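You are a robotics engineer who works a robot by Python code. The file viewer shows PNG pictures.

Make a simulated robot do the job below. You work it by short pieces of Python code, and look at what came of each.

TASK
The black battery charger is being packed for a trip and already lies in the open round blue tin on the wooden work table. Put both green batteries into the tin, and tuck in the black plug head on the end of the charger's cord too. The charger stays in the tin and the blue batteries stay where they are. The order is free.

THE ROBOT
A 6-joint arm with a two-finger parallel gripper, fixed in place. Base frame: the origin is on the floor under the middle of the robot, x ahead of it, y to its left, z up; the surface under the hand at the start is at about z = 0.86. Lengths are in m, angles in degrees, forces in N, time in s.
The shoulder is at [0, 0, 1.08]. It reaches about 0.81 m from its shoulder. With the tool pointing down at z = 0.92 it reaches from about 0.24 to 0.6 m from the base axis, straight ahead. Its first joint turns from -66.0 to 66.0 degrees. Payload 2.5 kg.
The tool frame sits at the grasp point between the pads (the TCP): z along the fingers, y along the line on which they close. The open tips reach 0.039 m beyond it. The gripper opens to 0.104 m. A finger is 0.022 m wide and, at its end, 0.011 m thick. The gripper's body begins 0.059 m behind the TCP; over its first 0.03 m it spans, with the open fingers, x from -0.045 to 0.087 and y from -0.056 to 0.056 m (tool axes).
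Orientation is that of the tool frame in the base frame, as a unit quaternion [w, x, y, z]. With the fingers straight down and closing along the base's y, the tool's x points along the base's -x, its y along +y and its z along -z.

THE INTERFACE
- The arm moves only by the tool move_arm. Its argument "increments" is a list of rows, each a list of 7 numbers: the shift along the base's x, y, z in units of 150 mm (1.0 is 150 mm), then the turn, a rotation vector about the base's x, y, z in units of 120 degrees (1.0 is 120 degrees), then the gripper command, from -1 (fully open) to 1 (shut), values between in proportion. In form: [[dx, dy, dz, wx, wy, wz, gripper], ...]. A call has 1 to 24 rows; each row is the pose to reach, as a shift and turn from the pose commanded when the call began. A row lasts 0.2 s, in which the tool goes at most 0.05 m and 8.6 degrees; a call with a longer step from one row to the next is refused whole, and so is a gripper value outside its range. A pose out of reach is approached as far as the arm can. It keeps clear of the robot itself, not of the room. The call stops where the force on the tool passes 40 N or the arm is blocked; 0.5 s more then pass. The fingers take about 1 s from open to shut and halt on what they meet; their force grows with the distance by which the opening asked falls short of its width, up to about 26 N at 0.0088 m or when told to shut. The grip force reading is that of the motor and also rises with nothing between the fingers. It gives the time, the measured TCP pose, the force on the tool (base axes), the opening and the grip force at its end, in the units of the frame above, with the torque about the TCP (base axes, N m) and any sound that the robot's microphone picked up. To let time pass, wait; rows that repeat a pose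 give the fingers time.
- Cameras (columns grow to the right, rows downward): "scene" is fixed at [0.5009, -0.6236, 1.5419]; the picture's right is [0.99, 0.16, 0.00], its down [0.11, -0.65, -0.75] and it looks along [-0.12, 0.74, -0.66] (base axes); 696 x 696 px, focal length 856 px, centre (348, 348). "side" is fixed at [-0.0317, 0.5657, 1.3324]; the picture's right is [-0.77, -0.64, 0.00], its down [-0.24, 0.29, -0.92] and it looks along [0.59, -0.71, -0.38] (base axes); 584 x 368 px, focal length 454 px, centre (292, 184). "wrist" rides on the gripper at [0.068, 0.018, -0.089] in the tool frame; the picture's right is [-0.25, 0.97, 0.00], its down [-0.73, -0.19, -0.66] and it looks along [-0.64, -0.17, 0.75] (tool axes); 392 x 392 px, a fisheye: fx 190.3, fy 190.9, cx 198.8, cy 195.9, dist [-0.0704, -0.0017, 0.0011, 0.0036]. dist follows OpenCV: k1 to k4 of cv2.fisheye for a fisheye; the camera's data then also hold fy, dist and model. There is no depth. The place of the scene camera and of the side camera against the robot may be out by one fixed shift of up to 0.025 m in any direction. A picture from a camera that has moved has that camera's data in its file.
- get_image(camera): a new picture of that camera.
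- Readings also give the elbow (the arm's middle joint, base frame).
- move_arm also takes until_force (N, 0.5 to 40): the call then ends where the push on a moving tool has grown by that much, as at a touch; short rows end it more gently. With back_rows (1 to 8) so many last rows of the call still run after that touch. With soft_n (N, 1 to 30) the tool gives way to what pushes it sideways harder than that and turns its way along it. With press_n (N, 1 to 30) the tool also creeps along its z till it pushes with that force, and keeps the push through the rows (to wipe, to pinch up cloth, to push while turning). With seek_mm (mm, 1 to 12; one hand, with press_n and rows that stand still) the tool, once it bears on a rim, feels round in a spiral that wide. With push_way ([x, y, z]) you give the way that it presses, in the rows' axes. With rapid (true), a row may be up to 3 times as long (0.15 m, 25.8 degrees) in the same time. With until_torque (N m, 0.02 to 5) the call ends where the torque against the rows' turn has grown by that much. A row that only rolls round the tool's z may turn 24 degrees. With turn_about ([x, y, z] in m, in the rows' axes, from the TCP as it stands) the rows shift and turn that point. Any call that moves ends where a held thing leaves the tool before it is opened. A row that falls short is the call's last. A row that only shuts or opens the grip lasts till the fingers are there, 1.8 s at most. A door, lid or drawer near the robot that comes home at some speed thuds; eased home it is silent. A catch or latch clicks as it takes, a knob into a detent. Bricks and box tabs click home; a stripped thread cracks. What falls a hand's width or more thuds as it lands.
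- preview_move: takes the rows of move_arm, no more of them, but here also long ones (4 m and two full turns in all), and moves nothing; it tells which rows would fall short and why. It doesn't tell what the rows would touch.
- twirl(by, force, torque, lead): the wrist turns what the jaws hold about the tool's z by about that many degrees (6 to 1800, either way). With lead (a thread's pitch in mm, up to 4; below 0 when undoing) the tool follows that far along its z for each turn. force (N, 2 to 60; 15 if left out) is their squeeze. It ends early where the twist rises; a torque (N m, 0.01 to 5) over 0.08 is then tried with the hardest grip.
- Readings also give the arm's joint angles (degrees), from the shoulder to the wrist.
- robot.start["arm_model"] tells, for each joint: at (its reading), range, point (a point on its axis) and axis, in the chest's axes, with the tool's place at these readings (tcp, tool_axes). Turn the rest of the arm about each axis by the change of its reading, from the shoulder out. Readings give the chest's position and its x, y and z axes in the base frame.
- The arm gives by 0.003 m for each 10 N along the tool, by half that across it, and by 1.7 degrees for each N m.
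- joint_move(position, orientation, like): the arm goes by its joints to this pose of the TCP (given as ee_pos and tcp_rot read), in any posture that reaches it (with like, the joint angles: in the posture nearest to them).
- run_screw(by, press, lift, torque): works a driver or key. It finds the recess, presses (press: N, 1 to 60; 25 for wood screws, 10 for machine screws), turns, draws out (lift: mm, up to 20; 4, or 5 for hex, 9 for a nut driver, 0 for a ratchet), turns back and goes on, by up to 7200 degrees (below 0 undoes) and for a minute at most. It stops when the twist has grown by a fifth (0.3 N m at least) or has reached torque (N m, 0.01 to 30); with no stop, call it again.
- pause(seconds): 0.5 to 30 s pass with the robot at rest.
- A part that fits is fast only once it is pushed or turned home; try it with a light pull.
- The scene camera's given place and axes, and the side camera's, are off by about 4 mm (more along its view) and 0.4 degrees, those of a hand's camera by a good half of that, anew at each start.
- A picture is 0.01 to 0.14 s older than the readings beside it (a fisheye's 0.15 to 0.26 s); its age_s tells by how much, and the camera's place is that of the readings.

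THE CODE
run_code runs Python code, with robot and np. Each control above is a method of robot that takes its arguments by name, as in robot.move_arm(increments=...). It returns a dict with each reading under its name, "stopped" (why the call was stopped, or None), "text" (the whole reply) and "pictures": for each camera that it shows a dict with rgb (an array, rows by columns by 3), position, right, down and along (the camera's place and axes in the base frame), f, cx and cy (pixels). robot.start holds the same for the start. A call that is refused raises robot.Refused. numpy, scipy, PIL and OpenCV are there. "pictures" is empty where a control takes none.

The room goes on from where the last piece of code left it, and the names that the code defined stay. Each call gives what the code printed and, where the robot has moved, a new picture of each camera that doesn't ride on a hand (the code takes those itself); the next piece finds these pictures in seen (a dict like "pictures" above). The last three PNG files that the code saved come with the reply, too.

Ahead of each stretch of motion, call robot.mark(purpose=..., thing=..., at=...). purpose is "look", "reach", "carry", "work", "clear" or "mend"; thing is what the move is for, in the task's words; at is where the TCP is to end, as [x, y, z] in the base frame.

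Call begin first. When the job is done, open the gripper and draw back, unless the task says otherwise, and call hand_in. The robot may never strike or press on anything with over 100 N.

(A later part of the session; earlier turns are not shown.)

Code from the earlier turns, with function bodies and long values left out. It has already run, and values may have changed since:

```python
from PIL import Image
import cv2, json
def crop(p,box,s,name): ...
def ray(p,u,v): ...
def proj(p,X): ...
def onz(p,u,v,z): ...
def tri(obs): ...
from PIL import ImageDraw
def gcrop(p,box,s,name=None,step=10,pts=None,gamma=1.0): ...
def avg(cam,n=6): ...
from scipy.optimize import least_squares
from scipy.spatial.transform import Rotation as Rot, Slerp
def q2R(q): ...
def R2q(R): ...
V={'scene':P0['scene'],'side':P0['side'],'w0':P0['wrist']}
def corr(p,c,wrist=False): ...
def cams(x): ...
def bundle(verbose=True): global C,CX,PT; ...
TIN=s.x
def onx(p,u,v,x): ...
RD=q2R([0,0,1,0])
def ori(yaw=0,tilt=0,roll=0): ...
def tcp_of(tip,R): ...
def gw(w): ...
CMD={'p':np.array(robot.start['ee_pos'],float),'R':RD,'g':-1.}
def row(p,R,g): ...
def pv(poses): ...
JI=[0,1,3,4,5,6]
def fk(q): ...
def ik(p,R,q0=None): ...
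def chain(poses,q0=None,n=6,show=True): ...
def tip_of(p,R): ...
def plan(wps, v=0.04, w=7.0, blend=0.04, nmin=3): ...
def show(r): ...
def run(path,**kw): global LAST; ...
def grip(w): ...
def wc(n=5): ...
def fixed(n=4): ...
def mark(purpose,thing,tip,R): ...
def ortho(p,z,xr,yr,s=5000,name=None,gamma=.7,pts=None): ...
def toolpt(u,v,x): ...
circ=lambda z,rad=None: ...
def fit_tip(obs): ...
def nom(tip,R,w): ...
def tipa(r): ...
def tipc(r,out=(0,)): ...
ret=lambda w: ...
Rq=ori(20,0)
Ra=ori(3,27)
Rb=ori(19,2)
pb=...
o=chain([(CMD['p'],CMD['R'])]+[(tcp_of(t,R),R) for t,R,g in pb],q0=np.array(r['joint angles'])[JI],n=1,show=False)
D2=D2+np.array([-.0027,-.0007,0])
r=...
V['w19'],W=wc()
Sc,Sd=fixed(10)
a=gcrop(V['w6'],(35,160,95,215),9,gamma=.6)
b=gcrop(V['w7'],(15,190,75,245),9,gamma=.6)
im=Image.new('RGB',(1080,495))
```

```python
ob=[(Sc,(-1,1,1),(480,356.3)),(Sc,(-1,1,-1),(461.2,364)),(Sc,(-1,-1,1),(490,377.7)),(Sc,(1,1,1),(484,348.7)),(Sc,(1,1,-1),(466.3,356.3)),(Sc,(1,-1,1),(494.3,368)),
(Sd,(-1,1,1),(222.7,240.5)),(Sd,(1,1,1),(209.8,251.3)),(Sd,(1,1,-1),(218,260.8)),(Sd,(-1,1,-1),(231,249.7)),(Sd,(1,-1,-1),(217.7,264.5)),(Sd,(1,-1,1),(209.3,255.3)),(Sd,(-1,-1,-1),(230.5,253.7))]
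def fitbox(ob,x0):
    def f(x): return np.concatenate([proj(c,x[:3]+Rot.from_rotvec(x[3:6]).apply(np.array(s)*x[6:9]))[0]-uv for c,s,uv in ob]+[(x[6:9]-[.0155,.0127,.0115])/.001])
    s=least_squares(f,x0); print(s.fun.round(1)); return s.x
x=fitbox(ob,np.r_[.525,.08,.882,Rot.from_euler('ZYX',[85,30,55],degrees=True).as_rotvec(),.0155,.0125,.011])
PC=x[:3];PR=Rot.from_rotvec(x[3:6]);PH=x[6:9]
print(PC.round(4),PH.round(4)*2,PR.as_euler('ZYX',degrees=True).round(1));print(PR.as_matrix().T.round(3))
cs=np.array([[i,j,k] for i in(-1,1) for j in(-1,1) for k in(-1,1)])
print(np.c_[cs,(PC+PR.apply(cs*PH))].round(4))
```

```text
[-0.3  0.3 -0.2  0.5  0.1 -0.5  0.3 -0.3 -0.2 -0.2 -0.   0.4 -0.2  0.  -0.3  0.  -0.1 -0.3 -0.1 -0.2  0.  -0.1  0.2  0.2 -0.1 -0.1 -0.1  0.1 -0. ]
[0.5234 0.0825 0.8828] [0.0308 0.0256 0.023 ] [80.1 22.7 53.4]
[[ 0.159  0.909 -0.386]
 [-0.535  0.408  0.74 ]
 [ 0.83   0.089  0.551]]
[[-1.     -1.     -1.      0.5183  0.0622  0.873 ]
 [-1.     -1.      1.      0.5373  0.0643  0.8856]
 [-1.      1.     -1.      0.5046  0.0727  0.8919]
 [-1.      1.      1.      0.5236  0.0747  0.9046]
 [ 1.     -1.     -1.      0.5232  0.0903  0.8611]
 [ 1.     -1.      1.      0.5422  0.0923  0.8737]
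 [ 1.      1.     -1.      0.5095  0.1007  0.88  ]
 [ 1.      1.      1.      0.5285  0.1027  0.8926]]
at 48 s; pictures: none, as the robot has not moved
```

```python
from scipy.interpolate import splprep,splev
from scipy.optimize import minimize
import time
cp=[onz(C['scene'],*uv,.868) for uv in [(666,695),(650,675),(630,649),(616,624),(607,602),(611,589),(625,577),(636,566),(637.5,555),(632,541)]]
pts=np.array([[.677,-.2993,.868],[.688,-.2993,.868],[.696,-.294,.868]]+cp); print(pts.round(3))
tck,_=splprep(pts[:,:2].T,s=2e-6); d=np.array(splev(np.linspace(0,1,400),tck)).T; s=np.r_[0,np.cumsum(np.linalg.norm(np.diff(d,axis=0),axis=1))]
N=20; LC=s[-1]; nd=np.c_[np.interp(np.linspace(0,LC,N+1),s,d[:,0]),np.interp(np.linspace(0,LC,N+1),s,d[:,1])]
hd=np.unwrap(np.r_[0,np.arctan2(*np.diff(nd,axis=0).T[::-1]),np.radians(102.6)]); print(LC,np.degrees(hd).round(0))
RR=Rot.from_euler('z',np.diff(hd)[:,None]).as_matrix(); l=LC/N
cex=np.array([np.cos(np.radians(20.3)),np.sin(np.radians(20.3)),0]);cey=np.array([-cex[1],cex[0],0]); CC=np.array([.4527,-.1005,.874])
RB=np.c_[cex,cey,[0,0,1]]; PB=CC+.053*cex; TCn=np.array([.4527,-.1023])
PLP=np.r_[[[.028,0,0],[.006,0,0]],np.array([.028,0,0])+cs*(PH-.0025)]
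def chainfk(th):
    E=Rot.from_rotvec(th).as_matrix(); R=RB;p=PB;Rs=[];ps=[]
    for i in range(N+1):
        R=R@RR[i]@E[i]; Rs.append(R); ps.append(p); p=p+R[:,0]*l
    Rs=np.array(Rs);ps=np.array(ps)
    X=(ps[:N,None]+Rs[:N,None,:,0]*l*np.array([1/3,2/3,1])[None,:,None]).reshape(-1,3)
    return Rs,ps,np.r_[X,ps[N]+PLP@Rs[N].T]
OWN=np.r_[np.repeat(np.arange(N),3),np.full(len(PLP),N)]
def energy(x,EI,tg,Xp,kp):
    th=x.reshape(-1,3); Rs,ps,X=chainfk(th); k=EI/l; G=np.zeros_like(X); E=.5*k*(th**2).sum()
    m=np.r_[np.full(3*N,.008/(3*N)),.02,np.zeros(len(PLP)-1)]; E+=(m*9.8*(X[:,2]-.86)).sum(); G[:,2]+=m*9.8
    kc=600.; q=X[:,:2]-TCn; rr=np.linalg.norm(q,axis=1); u=np.c_[q/rr[:,None],np.zeros(len(X))]
    rp=np.linalg.norm(Xp[:,:2]-TCn,axis=1)
    dz=np.maximum(X[:,2]-.941,0); dr=rr-.095; ds=np.hypot(dr,dz)+1e-9; nrm=(u*dr[:,None]+np.outer(dz,[0,0,1]))/ds[:,None]
    low=(Xp[:,2]<.941)&(dz==0); sg=np.sign(rp-.095); ds=np.where(low,dr*sg,ds); nrm[low]=(u*sg[:,None])[low]
    pen=np.maximum(.0052-ds,0); E+=.5*kc*(pen**2).sum(); G-=kc*pen[:,None]*nrm
    pen=np.maximum(np.where(rp<.095,.864,.8605)+.0025-X[:,2],0); E+=.5*kc*(pen**2).sum(); G[:,2]-=kc*pen
    for c0,h in((CC-[0,0,.05],np.array([.053,.041,.06])),(CC+.017*cex-[0,0,.04],np.array([.029,.032,.063]))):
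        Y=(X-c0)@RB; e=np.abs(Y)-h; o=np.maximum(e,0); do=np.linalg.norm(o,axis=1); ins=do==0
        ds=np.where(ins,e.max(1),do); nl=np.where(ins[:,None],np.eye(3)[e.argmax(1)],o/(do[:,None]+1e-12))*np.sign(Y)
        pen=np.maximum(.0025-ds,0); pen[:2]=0; E+=.5*kc*(pen**2).sum(); G-=kc*pen[:,None]*(nl@RB.T)
    E+=.5*kp*((X-Xp)**2).sum(); G+=kp*(X-Xp)
    if tg is not None:
        D=X[3*N:]-tg; E+=.5*150*(D**2).sum(); G[3*N:]+=150*D
    F=np.zeros((N+1,3));M=np.zeros((N+1,3)); np.add.at(F,OWN,G); np.add.at(M,OWN,np.cross(X,G))
    F=np.cumsum(F[::-1],0)[::-1];M=np.cumsum(M[::-1],0)[::-1]; t=np.einsum('nji,nj->ni',Rs,M-np.cross(ps,F))
    a=np.linalg.norm(th,axis=1)[:,None]+1e-9; c1=np.cross(th,t)
    g=k*th+t+(1-np.cos(a))/a**2*c1+(a-np.sin(a))/a**3*np.cross(th,c1)
    return E*100,g.ravel()*100
def step(x,EI,pose,kp=.1,it=150):
    Xp=chainfk(x.reshape(-1,3))[2]; tg=None if pose is None else pose[0]+pose[1].apply(PLP-[.028,0,0])
    return minimize(energy,x,args=(EI,tg,Xp,kp),jac=True,method='L-BFGS-B',bounds=list(zip(x-.08,x+.08)),options=dict(maxiter=it,maxcor=40)).x
def ppose(x):
    Rs,ps,X=chainfk(x.reshape(-1,3)); return X[3*N],Rot.from_matrix(Rs[N])
# start state: fit to the cord as seen now
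gcrop(Sc,(430,340,510,500),6,'a.png',gamma=.6); gcrop(Sd,(200,195,290,275),10,'b.png',gamma=.6)
```

```text
[[ 0.677 -0.299  0.868]
 [ 0.688 -0.299  0.868]
 [ 0.696 -0.294  0.868]
 [ 0.693 -0.265  0.868]
 [ 0.682 -0.25   0.868]
 [ 0.667 -0.229  0.868]
 [ 0.657 -0.208  0.868]
 [ 0.651 -0.187  0.868]
 [ 0.655 -0.173  0.868]
 [ 0.668 -0.159  0.868]
 [ 0.679 -0.145  0.868]
 [ 0.681 -0.133  0.868]
 [ 0.678 -0.118  0.868]]
0.22037847363587093 [  0.  -2.  38.  81. 105. 116. 124. 128. 127. 121. 114. 112. 110.  96.  71.  51.  45.  52.  66.  87. 110. 103.]
at 48 s; pictures: a.png, b.png
```

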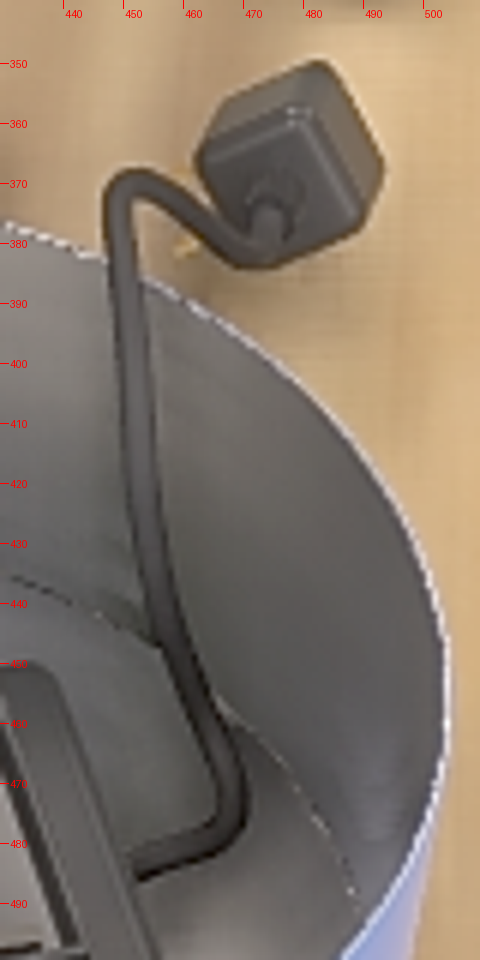

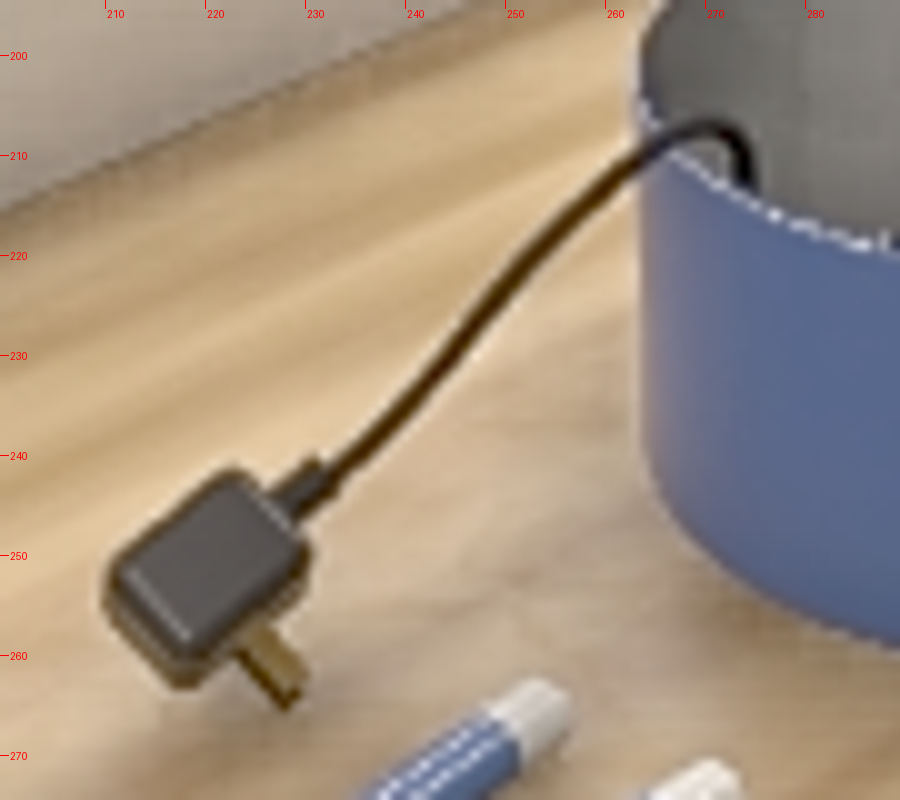

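```python
top=tri([(Sc,451.5,370.3),(Sd,267,208.3)])[0]; print(top)
gp=np.array([PB,PB+.017*cex,[.519,-.062,.885],[.509,-.042,.912],[.499,-.027,.94],top,[.505,.012,.928],[.516,.035,.906],PC-.028*PR.apply([1,0,0])])
s=np.r_[0,np.cumsum(np.linalg.norm(np.diff(gp,axis=0),axis=1))]; print(s[-1])
gx=np.array([np.interp(np.linspace(0,s[-1],3*N+1)[1:],s,gp[:,k]) for k in range(3)]).T
tgp=PC+PR.apply(PLP-[.028,0,0])
def f(x):
    X=chainfk(x.reshape(-1,3))[2]; return np.r_[x*.01,(X[:3*N]-gx).ravel()*.7,(X[3*N:]-tgp).ravel()]
xs0=least_squares(f,np.zeros(3*(N+1))).x
t=time.time()
for EI in(3e-4,1e-3,3e-3):
    x=xs0.copy()
    for _ in range(8): x=step(x,EI,(PC,PR))
    if EI==1e-3: xh=x.copy()
    Xh=chainfk(x.reshape(-1,3))[2]
    for _ in range(12): x=step(x,EI,None)
    p,R=ppose(x); print(EI,Xh[:3*N,2].max().round(3),p.round(3),R.as_euler('ZYX',degrees=True).round(0),time.time()-t)
X=chainfk(xh.reshape(-1,3))[2]
gcrop(Sc,(430,340,510,500),5,'a.png',gamma=.6,pts=proj(Sc,X)); gcrop(Sd,(200,195,290,275),8,'b.png',gamma=.6,pts=proj(Sd,X))
```

```text
[ 0.49183906 -0.00726684  0.9518803 ]
0.2199819793650278
0.0003 0.948 [0.452 0.072 0.878] [109.  30.  89.] 0.4197046756744385
0.001 0.949 [0.451 0.075 0.881] [112.  33.  63.] 0.7054269313812256
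0.003 0.925 [0.409 0.102 0.872] [127.  -0.  -0.] 0.9509525299072266
at 48 s; pictures: a.png, b.png
```

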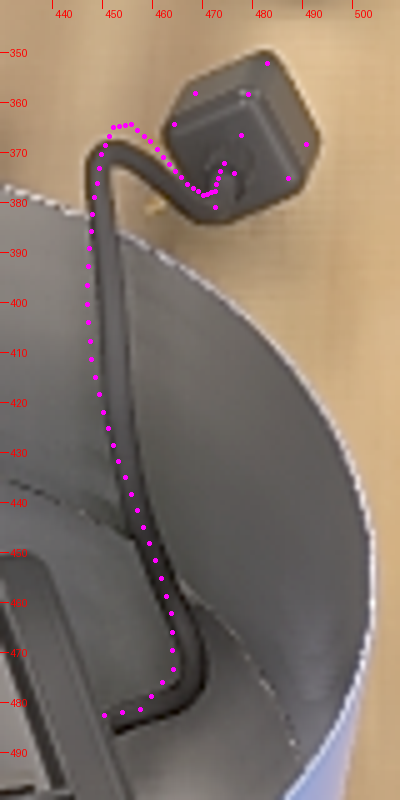

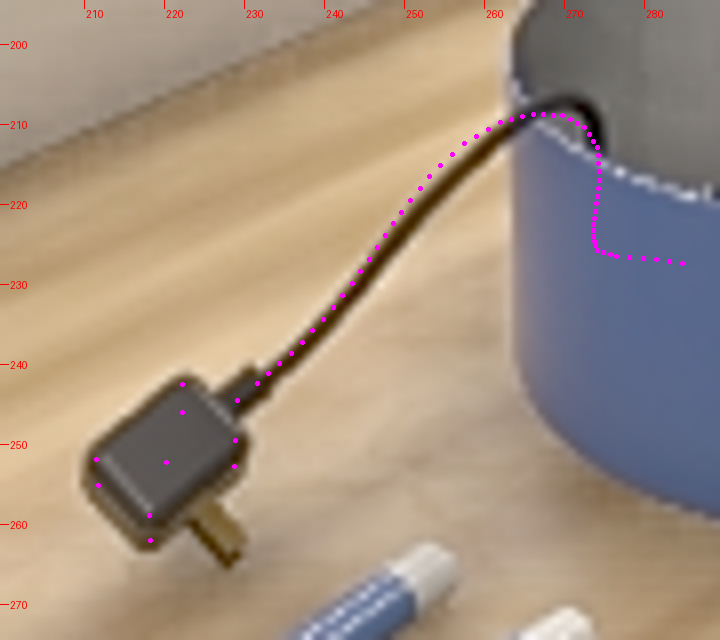

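```python
nn=PR.apply([0,0,1]); zz=np.array([0,0,-1.])+nn*nn[2]; zz/=np.linalg.norm(zz); Rh=Rot.from_matrix(np.c_[np.cross(nn,zz),nn,zz])
Rrel=Rh.inv()*PR; OFF=np.array([-.012,0,.003])   # true tip centre from plug centre, tool axes
def sim(wps,EI=6e-4,rel=True):
    x=xh.copy(); cur=(PC,Rh); out=[]
    for p,R in wps:
        n=int(max(np.linalg.norm(p-cur[0])/.003,np.degrees((R*cur[1].inv()).magnitude())/3))+1; sl=Slerp([0,1],Rot.concatenate([cur[1],R]))
        for s in np.linspace(0,1,n+1)[1:]: x=step(x,EI,(cur[0]+(p-cur[0])*s,sl(s)*Rrel),kp=.3)
        for _ in range(3): x=step(x,EI,(p,R*Rrel),kp=.3)
        cur=(p,R); out.append(x.copy())
    if rel:
        for _ in range(40): x=step(x,EI,None,kp=1.0)
        out.append(x.copy())
    return out
def draw(outs,name):
    im=Image.new('RGB',(330*len(outs),560),'white'); d=ImageDraw.Draw(im); cols=['gray','orange','green','blue','purple','red']
    for j,o in enumerate(outs):
        top=lambda P:[(330*j+(p[0]-.33)*1300,(.12-p[1])*1100) for p in P]; sd=lambda P:[(330*j+(p[0]-.33)*1300,555-(p[2]-.86)*1300) for p in P]
        d.line(top(circ(.94)),fill='black'); d.line(top([CC+.053*a*cex+.041*b*cey for a,b in[(1,1),(1,-1),(-1,-1),(-1,1),(1,1)]]),fill='black'); d.line(sd(circ(.943)),fill='black')
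        for i,x in enumerate(o):
            X=chainfk(x.reshape(-1,3))[2]; c='red' if i==len(o)-1 else cols[i]
            for fn in(top,sd):
                d.line(fn(X[:3*N+1]),fill=c,width=2); h=cv2.convexHull(np.array(fn(X[3*N+2:]),np.float32))[:,0]; d.polygon([tuple(q) for q in h],outline=c)
    im.save(name)
tf=lambda a,b,z:np.r_[TCn,0]+a*cex+b*cey+[0,0,z]
outs=[]
for (a,b,H,zf) in [(-.02,.060,200,.889),(-.03,.054,225,.892),(-.048,.040,240,.903),(-.055,.02,260,.903)]:
    Rf=ori(H-180,0); Rm=Slerp([0,1],Rot.concatenate([Rh,Rf]))(.3)
    o=sim([(np.array([.505,.06,.98]),Rm),(tf(a,b,.98),Rf),(tf(a,b,zf),Rf)]); outs.append(o)
    for x in o[-2:]:
        X=chainfk(x.reshape(-1,3))[2]; p,R=ppose(x); print((a,b,H),'cord top',X[:3*N,2].max().round(3),'rmax',np.linalg.norm(X[:,:2]-TCn,axis=1).max().round(3),p.round(3),R.as_euler('ZYX',degrees=True).round(0))
draw(outs,'a.png')
```

```text
(-0.02, 0.06, 200) cord top 0.962 rmax 0.079 [ 0.413 -0.053  0.889] [-158.   28.   91.]
(-0.02, 0.06, 200) cord top 0.913 rmax 0.09 [ 0.374 -0.096  0.877] [-102.   -1.   89.]
(-0.03, 0.054, 225) cord top 0.959 rmax 0.08 [ 0.405 -0.062  0.892] [-135.   28.   88.]
(-0.03, 0.054, 225) cord top 0.913 rmax 0.09 [ 0.374 -0.097  0.877] [-102.   -1.   89.]
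(-0.048, 0.04, 240) cord top 0.958 rmax 0.077 [ 0.394 -0.081  0.903] [-120.   27.   90.]
(-0.048, 0.04, 240) cord top 0.912 rmax 0.09 [ 0.375 -0.102  0.877] [-100.   -1.   89.]
(-0.055, 0.02, 260) cord top 0.953 rmax 0.076 [ 0.394 -0.103  0.903] [-100.   27.   89.]
(-0.055, 0.02, 260) cord top 0.912 rmax 0.09 [ 0.375 -0.108  0.877] [-99.  -1.  89.]
at 48 s; pictures: a.png
```

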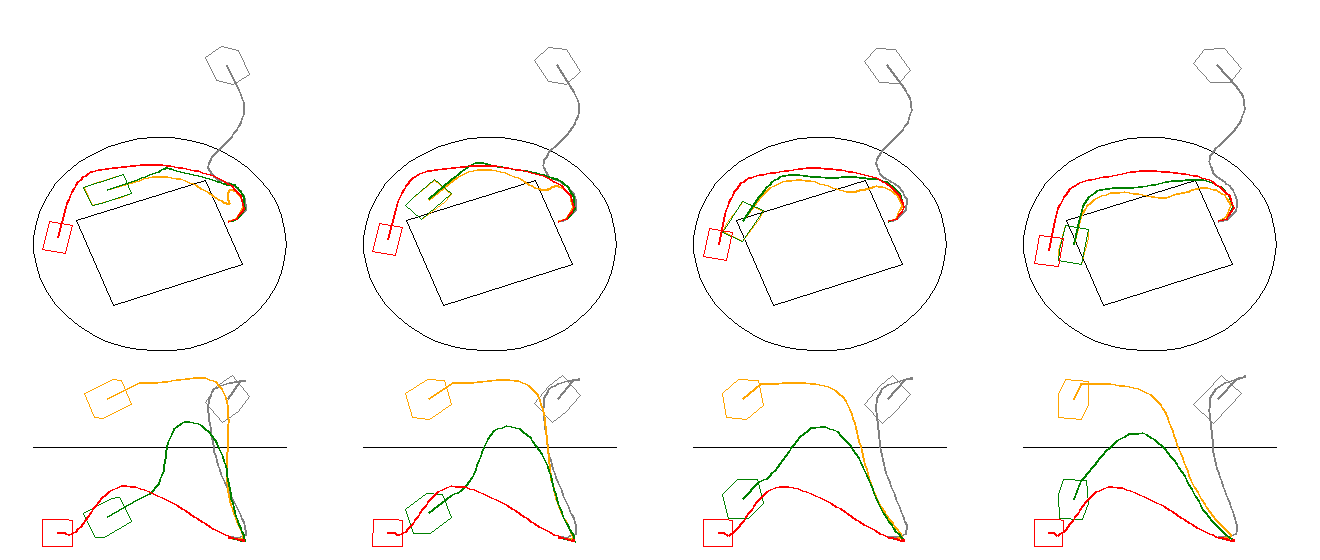

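```python
def contacts(X):
    q=X[:,:2]-TCn; rr=np.linalg.norm(q,axis=1); u=np.c_[q/rr[:,None],np.zeros(len(X))]; out=[]
    dz=np.maximum(X[:,2]-.941,0); dr=rr-.095; ds=np.hypot(dr,dz)+1e-9
    out.append((np.maximum(.0052-ds,0),(u*dr[:,None]+np.outer(dz,[0,0,1]))/ds[:,None]))
    out.append((np.maximum(np.where(rr<.095,.864,.8605)+.0025-X[:,2],0),np.tile([0,0,1.],(len(X),1))))
    for c0,h in((CC-[0,0,.05],np.array([.053,.041,.06])),(CC+.017*cex-[0,0,.04],np.array([.029,.032,.063]))):
        Y=(X-c0)@RB; o=np.maximum(np.abs(Y)-h,0); do=np.linalg.norm(o,axis=1); pen=np.maximum(.0025-do,0); pen[:2]=0
        out.append((pen,(o/(do[:,None]+1e-12)*np.sign(Y))@RB.T))
    return out
def fstep(x,EI,mu=.6,kp=1.):
    Xp=chainfk(x.reshape(-1,3))[2]; ct=contacts(Xp)
    def e(y):
        E,g=energy(y,EI,None,Xp,kp); th=y.reshape(-1,3); Rs,ps,X=chainfk(th); G=np.zeros_like(X); Ef=0
        for pen,n in ct:
            D=X-Xp; D=D-n*(D*n).sum(1)[:,None]; m=np.sqrt((D**2).sum(1)+3e-5**2); w=mu*600*pen; Ef+=(w*m).sum(); G+=w[:,None]*D/m[:,None]
        F=np.zeros((N+1,3));M=np.zeros((N+1,3)); np.add.at(F,OWN,G); np.add.at(M,OWN,np.cross(X,G))
        F=np.cumsum(F[::-1],0)[::-1];M=np.cumsum(M[::-1],0)[::-1]; t=np.einsum('nji,nj->ni',Rs,M-np.cross(ps,F))
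        a=np.linalg.norm(th,axis=1)[:,None]+1e-9; c1=np.cross(th,t)
        return E+100*Ef,g+100*(t+(1-np.cos(a))/a**2*c1+(a-np.sin(a))/a**3*np.cross(th,c1)).ravel()
    return minimize(e,x,jac=True,method='L-BFGS-B',bounds=list(zip(x-.08,x+.08)),options=dict(maxiter=100,maxcor=40)).x
outs=[];t=time.time()
for (a,b,H,zf) in [(-.02,.060,200,.889),(-.036,.0,265,.905),(-.036,-.015,250,.905),(-.062,.012,275,.90)]:
    Rf=ori(H-180,0); Rm=Slerp([0,1],Rot.concatenate([Rh,Rf]))(.3)
    for EI in(3e-4,1e-3):
        o=sim([(np.array([.505,.06,.98]),Rm),(tf(a,b,.98),Rf),(tf(a,b,zf),Rf)],EI,rel=False); x=o[-1]
        for _ in range(35): x=fstep(x,EI)
        o.append(x)
        X=chainfk(x.reshape(-1,3))[2]; p,R=ppose(x); print((a,b,H),EI,'held top',chainfk(o[-2].reshape(-1,3))[2][:,2].max().round(3),'cord top',X[:3*N,2].max().round(3),((p-np.r_[TCn,0])@RB).round(3),R.as_euler('ZYX',degrees=True).round(0),round(time.time()-t))
    outs.append(o)
draw(outs,'a.png')
```

```text
(-0.02, 0.06, 200) 0.0003 held top 0.961 cord top 0.954 [-0.02   0.069  0.882] [-129.   31.   91.] 3
(-0.02, 0.06, 200) 0.001 held top 0.963 cord top 0.952 [-0.031  0.074  0.882] [-135.   30.   92.] 5
(-0.036, 0.0, 265) 0.0003 held top 0.956 cord top 0.926 [-0.044  0.006  0.897] [-91.  -0.  90.] 9
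(-0.036, 0.0, 265) 0.001 held top 0.958 cord top 0.91 [-0.072  0.029  0.878] [-99.  -6.  87.] 12
(-0.036, -0.015, 250) 0.0003 held top 0.959 cord top 0.924 [-0.044 -0.01   0.897] [-83.  -2.  90.] 15
(-0.036, -0.015, 250) 0.001 held top 0.961 cord top 0.909 [-0.075  0.011  0.879] [-89.  -4.  74.] 19
(-0.062, 0.012, 275) 0.0003 held top 0.945 cord top 0.907 [-0.073  0.028  0.878] [-93.  -3.  81.] 23
(-0.062, 0.012, 275) 0.001 held top 0.946 cord top 0.909 [-0.072  0.024  0.88 ] [-88.  -1.  57.] 26
at 48 s; pictures: a.png
```

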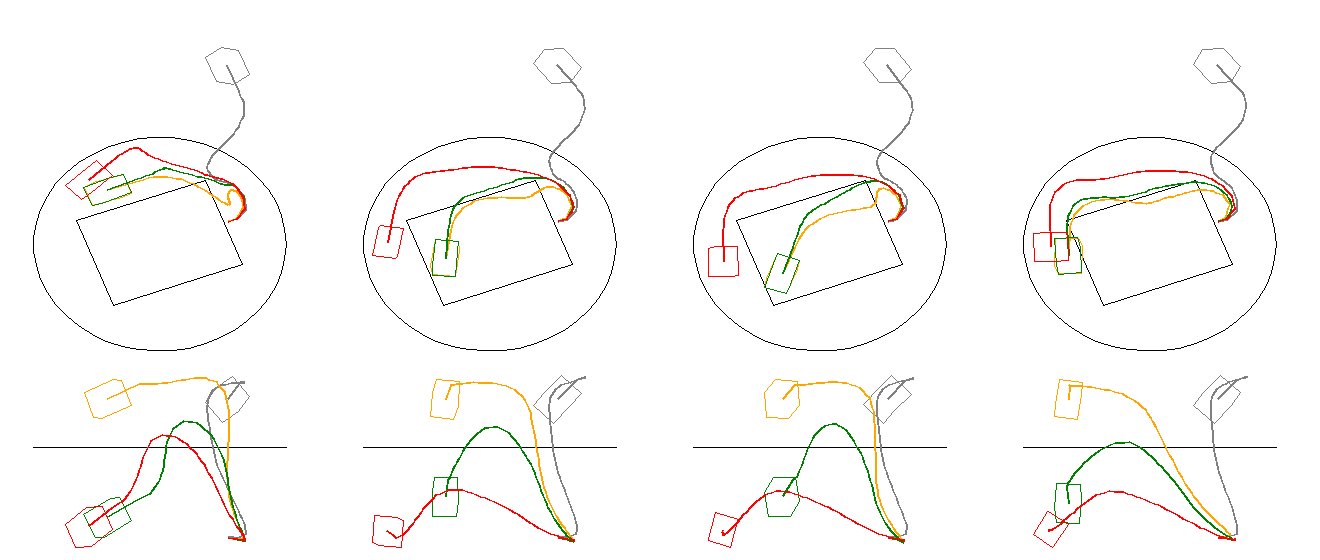

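```python
Rh0=Rh if 'Rh0' not in globals() else Rh0
qn=np.array(r['joint angles'])[JI]
CMD.update(p=np.array([D2[0],D2[1],.9012]),R=Rq)
for lean,less in((0,0),(15,6),(20,6),(10,12),(-10,8)):
    R_=Rh0*Rot.from_euler('y',-lean,degrees=True)
    c=[R_*Rot.from_euler('x',s*less,degrees=True) for s in(1,-1)]; R_=min(c,key=lambda R:R.apply([0,0,1])[2])
    tip=PC+R_.apply([-.012,0,.004]); z_=R_.apply([0,0,1]); Rf=ori(80,0); Rm=ori(-35,0)
    P_=lambda t,R,w=.03:(tcp_of(nom(t,R,w),R),R)
    o=chain([(CMD['p'],Rq),P_(D2+[0,0,.97],Rq),P_(tip-.12*z_,R_),P_(tip,R_),P_((.505,.05,.985),Rm),P_(tf(-.052,.028,.985),Rf),P_(tf(-.052,.028,.90),Rf)],q0=qn,n=8,show=False)
    print(lean,less,z_.round(3),'min|q5|',np.abs(o[:,4]).min().round(0),'err',o[:,-1].max().round(1)); print(o[[7,11,15,19,23,27,31,39,47]].round(0))
```

```text
0 0 [ 0.547  0.059 -0.835] min|q5| 1.0 err 99.0
[[  18.   29.  101.  -16.   59.  -53.    0.]
 [  10.   24.  111.   14.   38.   -8.    0.]
 [  -9.   23.  120.  -21.    4.  111.    0.]
 [  -8.   33.  114.  -81.    1.  172.    3.]
 [  -8.   44.  105.  -81.    1.  172.    8.]
 [  -3.   37.  109. -104.   -9.  172.   49.]
 [   2.   32.  106. -127.  -27.  172.   99.]
 [  13.   27.  101. -163.  -61.  103.    0.]
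 [  15.   37.  105. -164.  -45.   94.    8.]]
15 6 [ 0.467 -0.209 -0.859] min|q5| 24.0 err 0.0
[[  18.   29.  101.  -16.   59.  -53.    0.]
 [   2.   23.  113.   -4.   32.   20.    0.]
 [ -22.   28.  108.  -55.   35.  140.    0.]
 [ -19.   37.  105.  -62.   29.  148.    0.]
 [ -16.   46.   99.  -70.   25.  156.    0.]
 [  -9.   41.   90.  -20.   40.   67.    0.]
 [  -6.   44.   69.  -22.   79.   18.    0.]
 [  13.   27.  101.  -17.   61. -110.    0.]
 [  13.   36.  106.  -11.   44. -105.    0.]]
20 6 [ 0.461 -0.293 -0.838] min|q5| 25.0 err 0.0
[[  18.   29.  101.  -16.   59.  -53.    0.]
 [   0.   22.  114.  -10.   29.   29.    0.]
 [ -26.   30.  105.  -61.   43.  144.    0.]
 [ -22.   39.  102.  -67.   37.  152.    0.]
 [ -18.   47.   98.  -73.   32.  158.    0.]
 [ -10.   41.   90.  -25.   40.   73.    0.]
 [  -6.   44.   69.  -22.   79.   18.    0.]
 [  13.   27.  101.  -17.   61. -110.    0.]
 [  13.   36.  106.  -11.   44. -105.    0.]]
10 12 [ 0.373 -0.131 -0.919] min|q5| 26.0 err 0.0
[[  18.   29.  101.  -16.   59.  -53.    0.]
 [   4.   25.  107.   -6.   41.   16.    0.]
 [ -16.   29.  100.  -35.   39.  113.    0.]
 [ -15.   37.   99.  -37.   32.  118.    0.]
 [ -13.   46.   95.  -40.   26.  123.    0.]
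 [  -8.   42.   86.  -17.   47.   60.    0.]
 [  -6.   44.   69.  -22.   79.   18.    0.]
 [  13.   27.  101.  -17.   61. -110.    0.]
 [  13.   36.  106.  -11.   44. -105.    0.]]
-10 8 [ 0.4    0.216 -0.891] min|q5| 18.0 err 0.0
[[  18.   29.  101.  -16.   59.  -53.    0.]
 [  12.   29.  101.    5.   53.  -10.    0.]
 [   1.   27.  108.   24.   29.   46.    0.]
 [  -1.   36.  104.   34.   22.   41.    0.]
 [  -3.   46.   99.   43.   18.   35.    0.]
 [  -3.   43.   85.   -0.   48.   39.    0.]
 [  -6.   44.   69.  -22.   79.   18.    0.]
 [  13.   27.  101.  -17.   61. -110.    0.]
 [  13.   36.  106.  -11.   44. -105.    0.]]
at 48 s; pictures: none, as the robot has not moved
```

```python
R_=Rh0*Rot.from_euler('y',-12,degrees=True)
Rg=min([R_*Rot.from_euler('x',s*9,degrees=True) for s in(1,-1)],key=lambda R:R.apply([0,0,1])[2])
ptip=PC+Rg.apply([-.0135,0,.004]); zg=Rg.apply([0,0,1]); print(ptip,Rg.as_matrix().T.round(3))
mark('clear','second green battery',nom(D2+[0,0,.965],Rq,.056),Rq)
r=grip(.056)
r=run(plan([(nom(D2+[0.001,0,.90],Rq,.056),Rq,None),(nom(D2+[.012,.008,.965],Rq,.056),Rq,None)],v=.028)); print(tipa(r))
V['w20'],W=wc(1)
gcrop(W,(0,0,392,392),2.5,'a.png',step=20,gamma=.7)
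mark('reach','black plug head',nom(ptip,Rg,.023),Rg)
sl=Slerp([0,1],Rot.concatenate([Rq,Rg]))
pb=plan([(nom((.425,-.06,.99),sl(.3),.05),sl(.3),.05),(nom(ptip-.115*zg-[0,.02,0],sl(.92),.04),sl(.92),.04),(nom(ptip-.065*zg,Rg,.04),Rg,.04),(nom(ptip-.036*zg,Rg,.04),Rg,.04)],v=.035,w=7.5,blend=.025)
o=chain([(CMD['p'],CMD['R'])]+[(tcp_of(t,R),R) for t,R,g in pb],q0=np.array(r['joint angles'])[JI],n=1,show=False)
print(np.c_[np.array([t-R.apply([0,0,ret(.04)]) for t,R,g in pb]).round(3),o.round(0)])
if o[:,-1].max()<1 and not r['stopped']:
    r=run(pb); print(tipa(r))
V['w21'],W=wc(); Sc,Sd=fixed()
gcrop(W,(100,70,300,270),5,'b.png',gamma=.7,pts=proj(W,PC+PR.apply(cs*PH)))
gcrop(Sd,(180,180,300,295),8,'c.png',gamma=.7,pts=proj(Sd,np.r_[tipc(r),PC+PR.apply(cs*PH)]))
```

```text
[0.52493733 0.06855212 0.88158333] [[ 0.009  0.985 -0.174]
 [ 0.907  0.065  0.416]
 [ 0.421 -0.161 -0.893]]
clock: 49.0
ee_pos: [0.3916, -0.1232, 0.9008]
tcp_rot: [0.001, -0.173, 0.985, 0.001]
force: [-0.2, -0.5, -0.4]
mean force: [0.15, -0.17, 0.15]
moment: [-0.02, 0.0, 0.0]
opening: 0.0558
gripper_force: 0.1
joint angles: [17.6, 40.0, 0.0, 105.2, -10.1, 40.3, -48.1]
elbow: [0.2244, -0.0704, 1.3133]
joints allow a turn about the tool's z of: [220.0, -120.0]
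chest position: [0.0004, -0.0, 1.0797]
chest axes: [[1.0, 0.0, 0.0], [0.0, 1.0, 0.0], [0.0, 0.0, 1.0]]
tip [ 0.3917 -0.1231  0.8618] rot err [ 0.13 -0.09 -0.08]
clock: 50.6
ee_pos: [0.4017, -0.1171, 0.9944]
tcp_rot: [0.001, -0.173, 0.985, 0.001]
force: [-0.1, -0.3, 0.2]
moment: [0.01, 0.0, 0.01]
opening: 0.0558
gripper_force: 0.0
joint angles: [16.4, 30.6, 0.0, 98.2, -15.8, 59.8, -52.4]
elbow: [0.1833, -0.0556, 1.3496]
joints allow a turn about the tool's z of: [220.0, -120.0]
chest position: [0.0004, -0.0, 1.0797]
chest axes: [[1.0, 0.0, 0.0], [0.0, 1.0, 0.0], [0.0, 0.0, 1.0]]
tip [ 0.4018 -0.117   0.9554] rot err [ 0.13 -0.09 -0.08]
[ 0.40174846 -0.1170309   0.96455812]
[[  0.405  -0.11    0.97   16.     30.     99.    -15.     60.    -49.      0.   ]
 [  0.409  -0.101   0.974  15.     29.     99.    -13.     58.    -44.      0.   ]
 [  0.413  -0.089   0.98   14.     28.    100.    -11.     57.    -36.      0.   ]
 [  0.418  -0.076   0.985  12.     27.    101.     -9.     55.    -28.      0.   ]
 [  0.423  -0.064   0.99   11.     25.    102.     -8.     52.    -19.      0.   ]
 [  0.429  -0.05    0.991   9.     25.    104.     -6.     49.     -9.      0.   ]
 [  0.434  -0.037   0.991   7.     24.    105.     -6.     45.      1.      0.   ]
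 [  0.44   -0.023   0.99    5.     24.    106.     -6.     41.     12.      0.   ]
 [  0.445  -0.009   0.989   2.     24.    107.     -7.     38.     25.      0.   ]
 [  0.451   0.005   0.988  -1.     24.    108.     -9.     35.     38.      0.   ]
 [  0.457   0.019   0.987  -4.     24.    108.    -13.     32.     53.      0.   ]
 [  0.462   0.032   0.986  -7.     25.    108.    -19.     31.     69.      0.   ]
 [  0.468   0.046   0.985 -10.     25.    108.    -26.     30.     85.      0.   ]
 [  0.474   0.06    0.984 -13.     27.    106.    -33.     31.    101.      0.   ]
 [  0.484   0.071   0.968 -15.     30.    105.    -40.     31.    116.      0.   ]
 [  0.497   0.078   0.941 -16.     35.    103.    -46.     29.    129.      0.   ]
 [  0.505   0.076   0.923 -16.     38.    101.    -49.     28.    133.      0.   ]
 [  0.51    0.074   0.914 -15.     40.    101.    -50.     27.    135.      0.   ]]
clock: 54.6
ee_pos: [0.4989, 0.077, 0.9368]
tcp_rot: [0.213, 0.677, 0.698, 0.093]
force: [0.3, 0.3, 0.4]
moment: [0.0, 0.03, -0.01]
opening: 0.0407
gripper_force: 0.1
joint angles: [-15.1, 40.1, 0.0, 100.7, -49.9, 26.2, 134.7]
elbow: [0.2258, 0.06, 1.3147]
joints allow a turn about the tool's z of: [40.0, -300.0]
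chest position: [0.0004, -0.0, 1.0797]
chest axes: [[1.0, 0.0, 0.0], [0.0, 1.0, 0.0], [0.0, 0.0, 1.0]]
tip [0.5154 0.0708 0.902 ] rot err [ 0.12 -0.14  0.11]
[0.51032199 0.07272086 0.91274236]
at 55 s; pictures: scene, side, a.png, b.png, c.png
```

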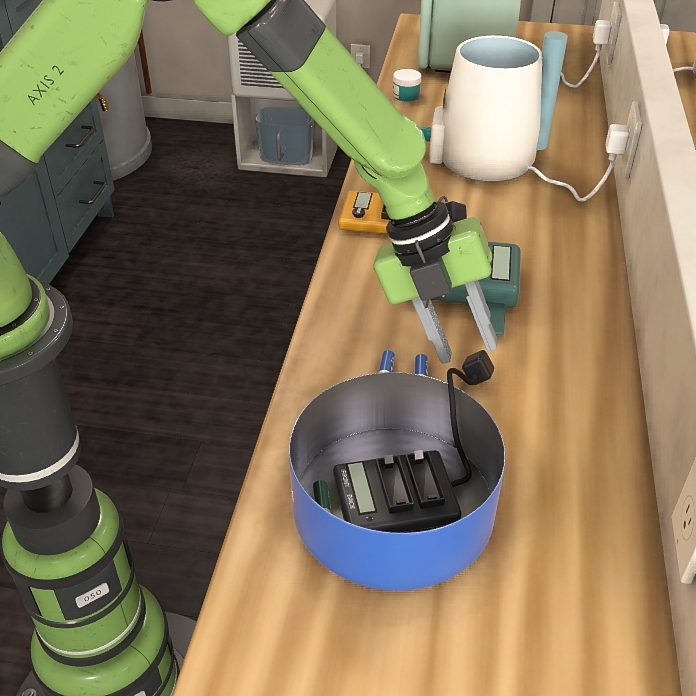

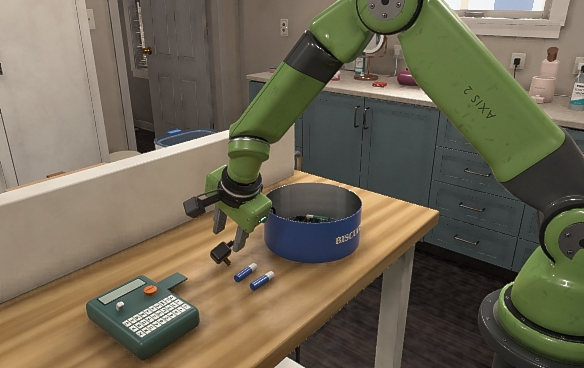

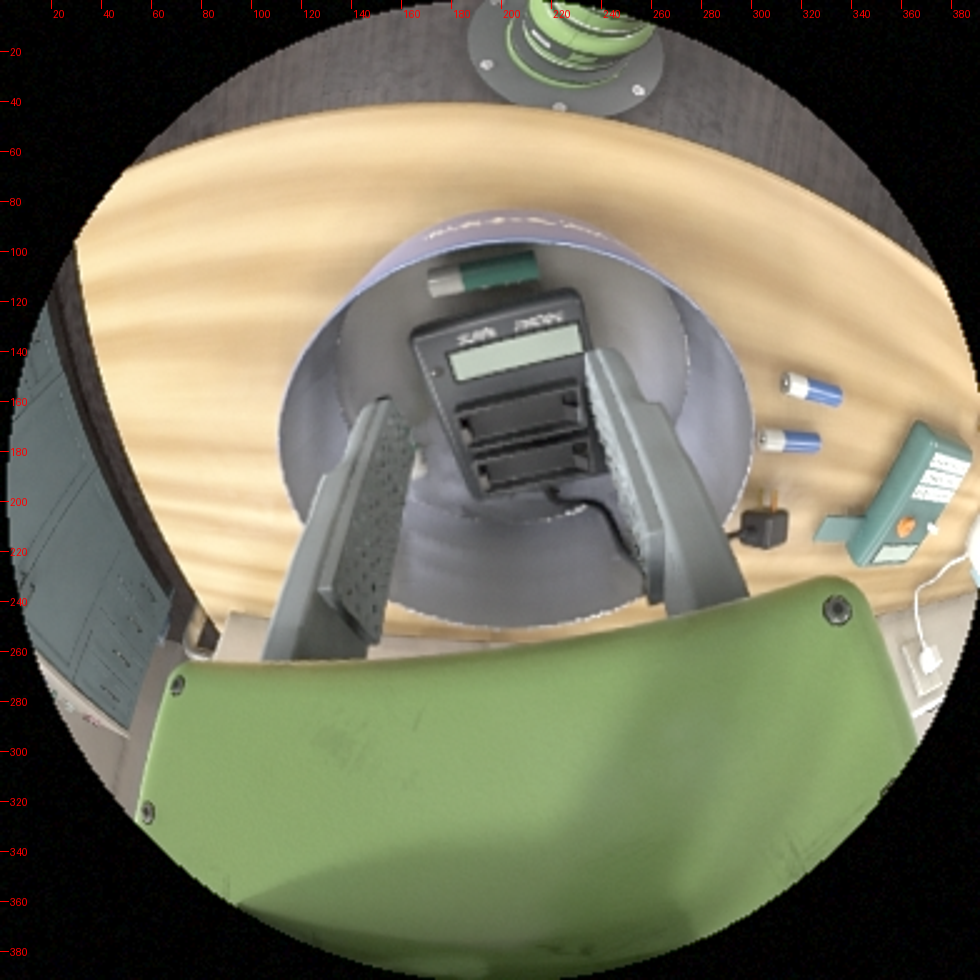

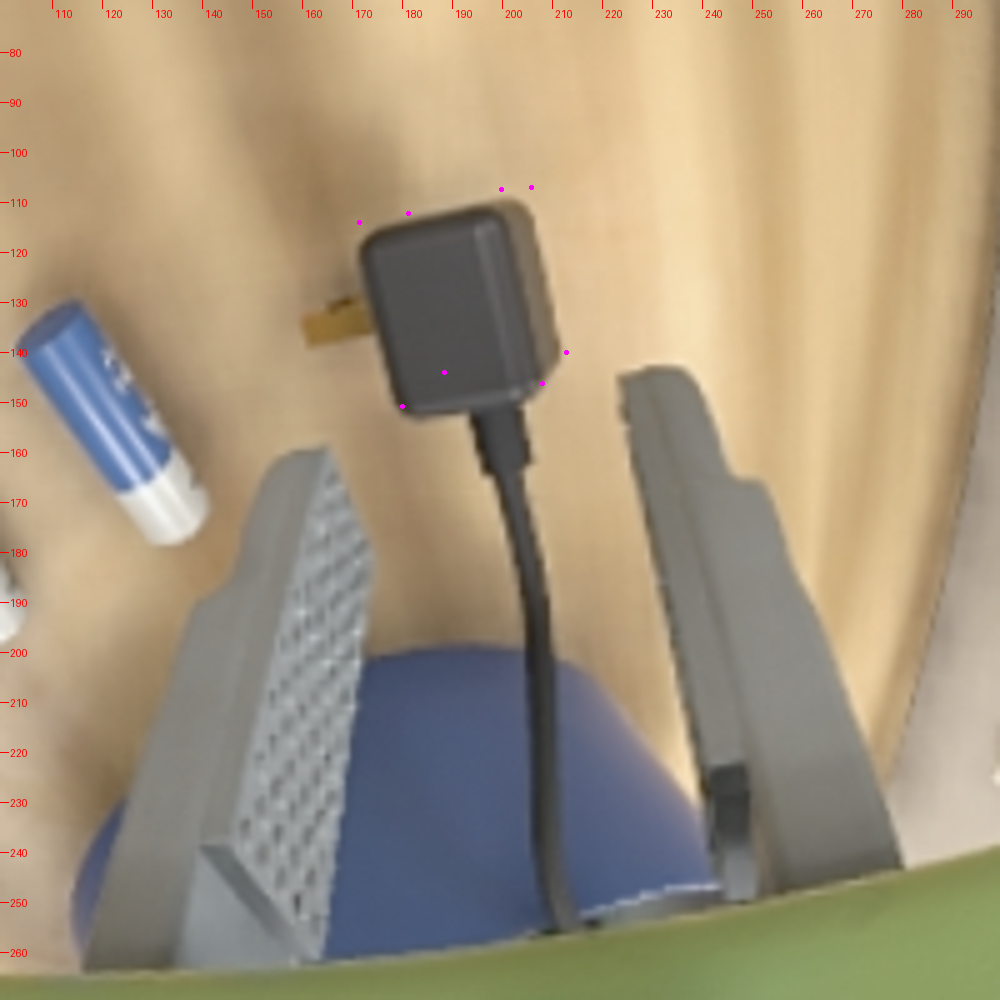

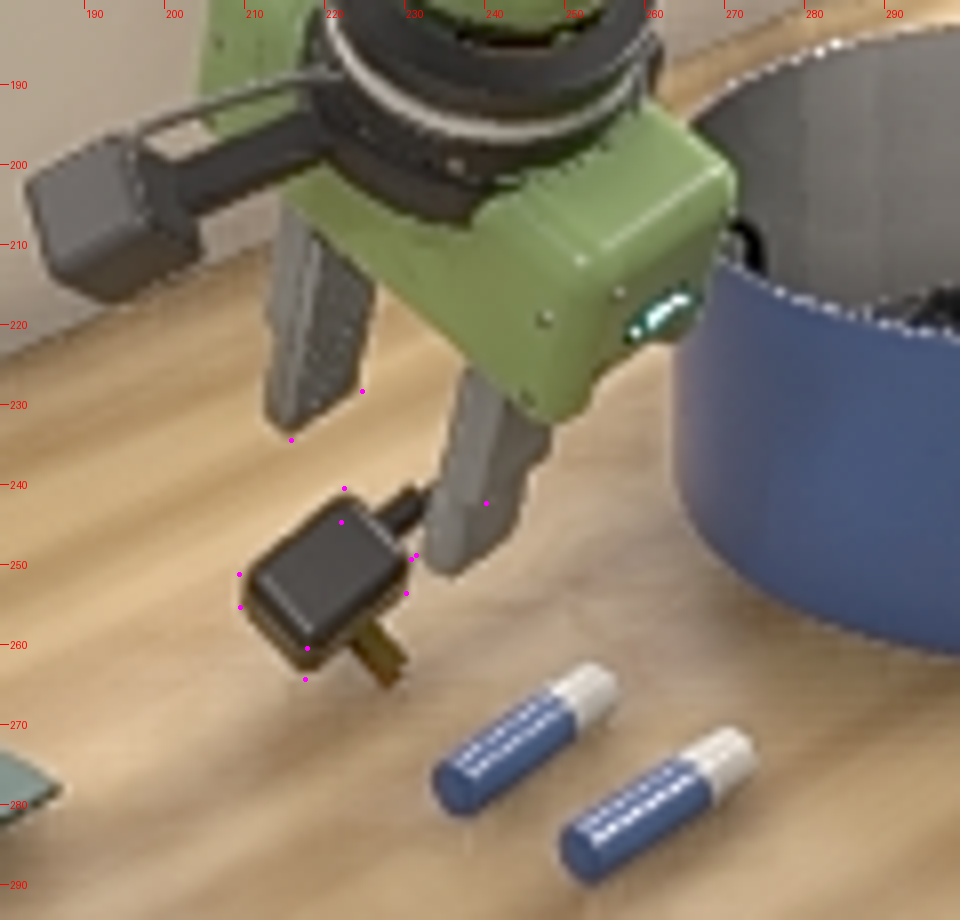

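```python
pt2=ptip+Rg.apply([-.0008,0,0])
p1=plan([(nom(pt2-.001*zg,Rg,.04),Rg,None)],v=.012)
p2=[(nom(pt2,Rg,w),Rg,gw(wg)) for w,wg in [(.035,.034),(.029,.028),(.024,.022),(.023,.015),(.023,.015)]]
r=run(p1+p2); print(tipa(r))
V['w22'],W=wc(); Sc,Sd=fixed()
gcrop(W,(100,70,300,270),5,'b.png',gamma=.7)
gcrop(Sd,(180,180,300,295),8,'c.png',gamma=.7)
```

```text
clock: 57.4
ee_pos: [0.5145, 0.0708, 0.9038]
tcp_rot: [0.211, 0.677, 0.699, 0.092]
force: [-1.6, -0.9, 4.9]
moment: [0.07, 0.01, -0.01]
opening: 0.026
gripper_force: 24.9
joint angles: [-13.6, 46.0, 0.0, 97.3, -52.5, 23.3, 137.8]
elbow: [0.2476, 0.0579, 1.2893]
joints allow a turn about the tool's z of: [30.0, -310.0]
chest position: [0.0003, -0.0, 1.0797]
chest axes: [[1.0, 0.0, 0.0001], [0.0, 1.0, 0.0], [-0.0001, 0.0, 1.0]]
tip [0.5309 0.0647 0.8689] rot err [0.18 0.12 0.19]
[0.52464548 0.06700153 0.88218257]
at 57 s; pictures: scene, side, b.png, c.png
```

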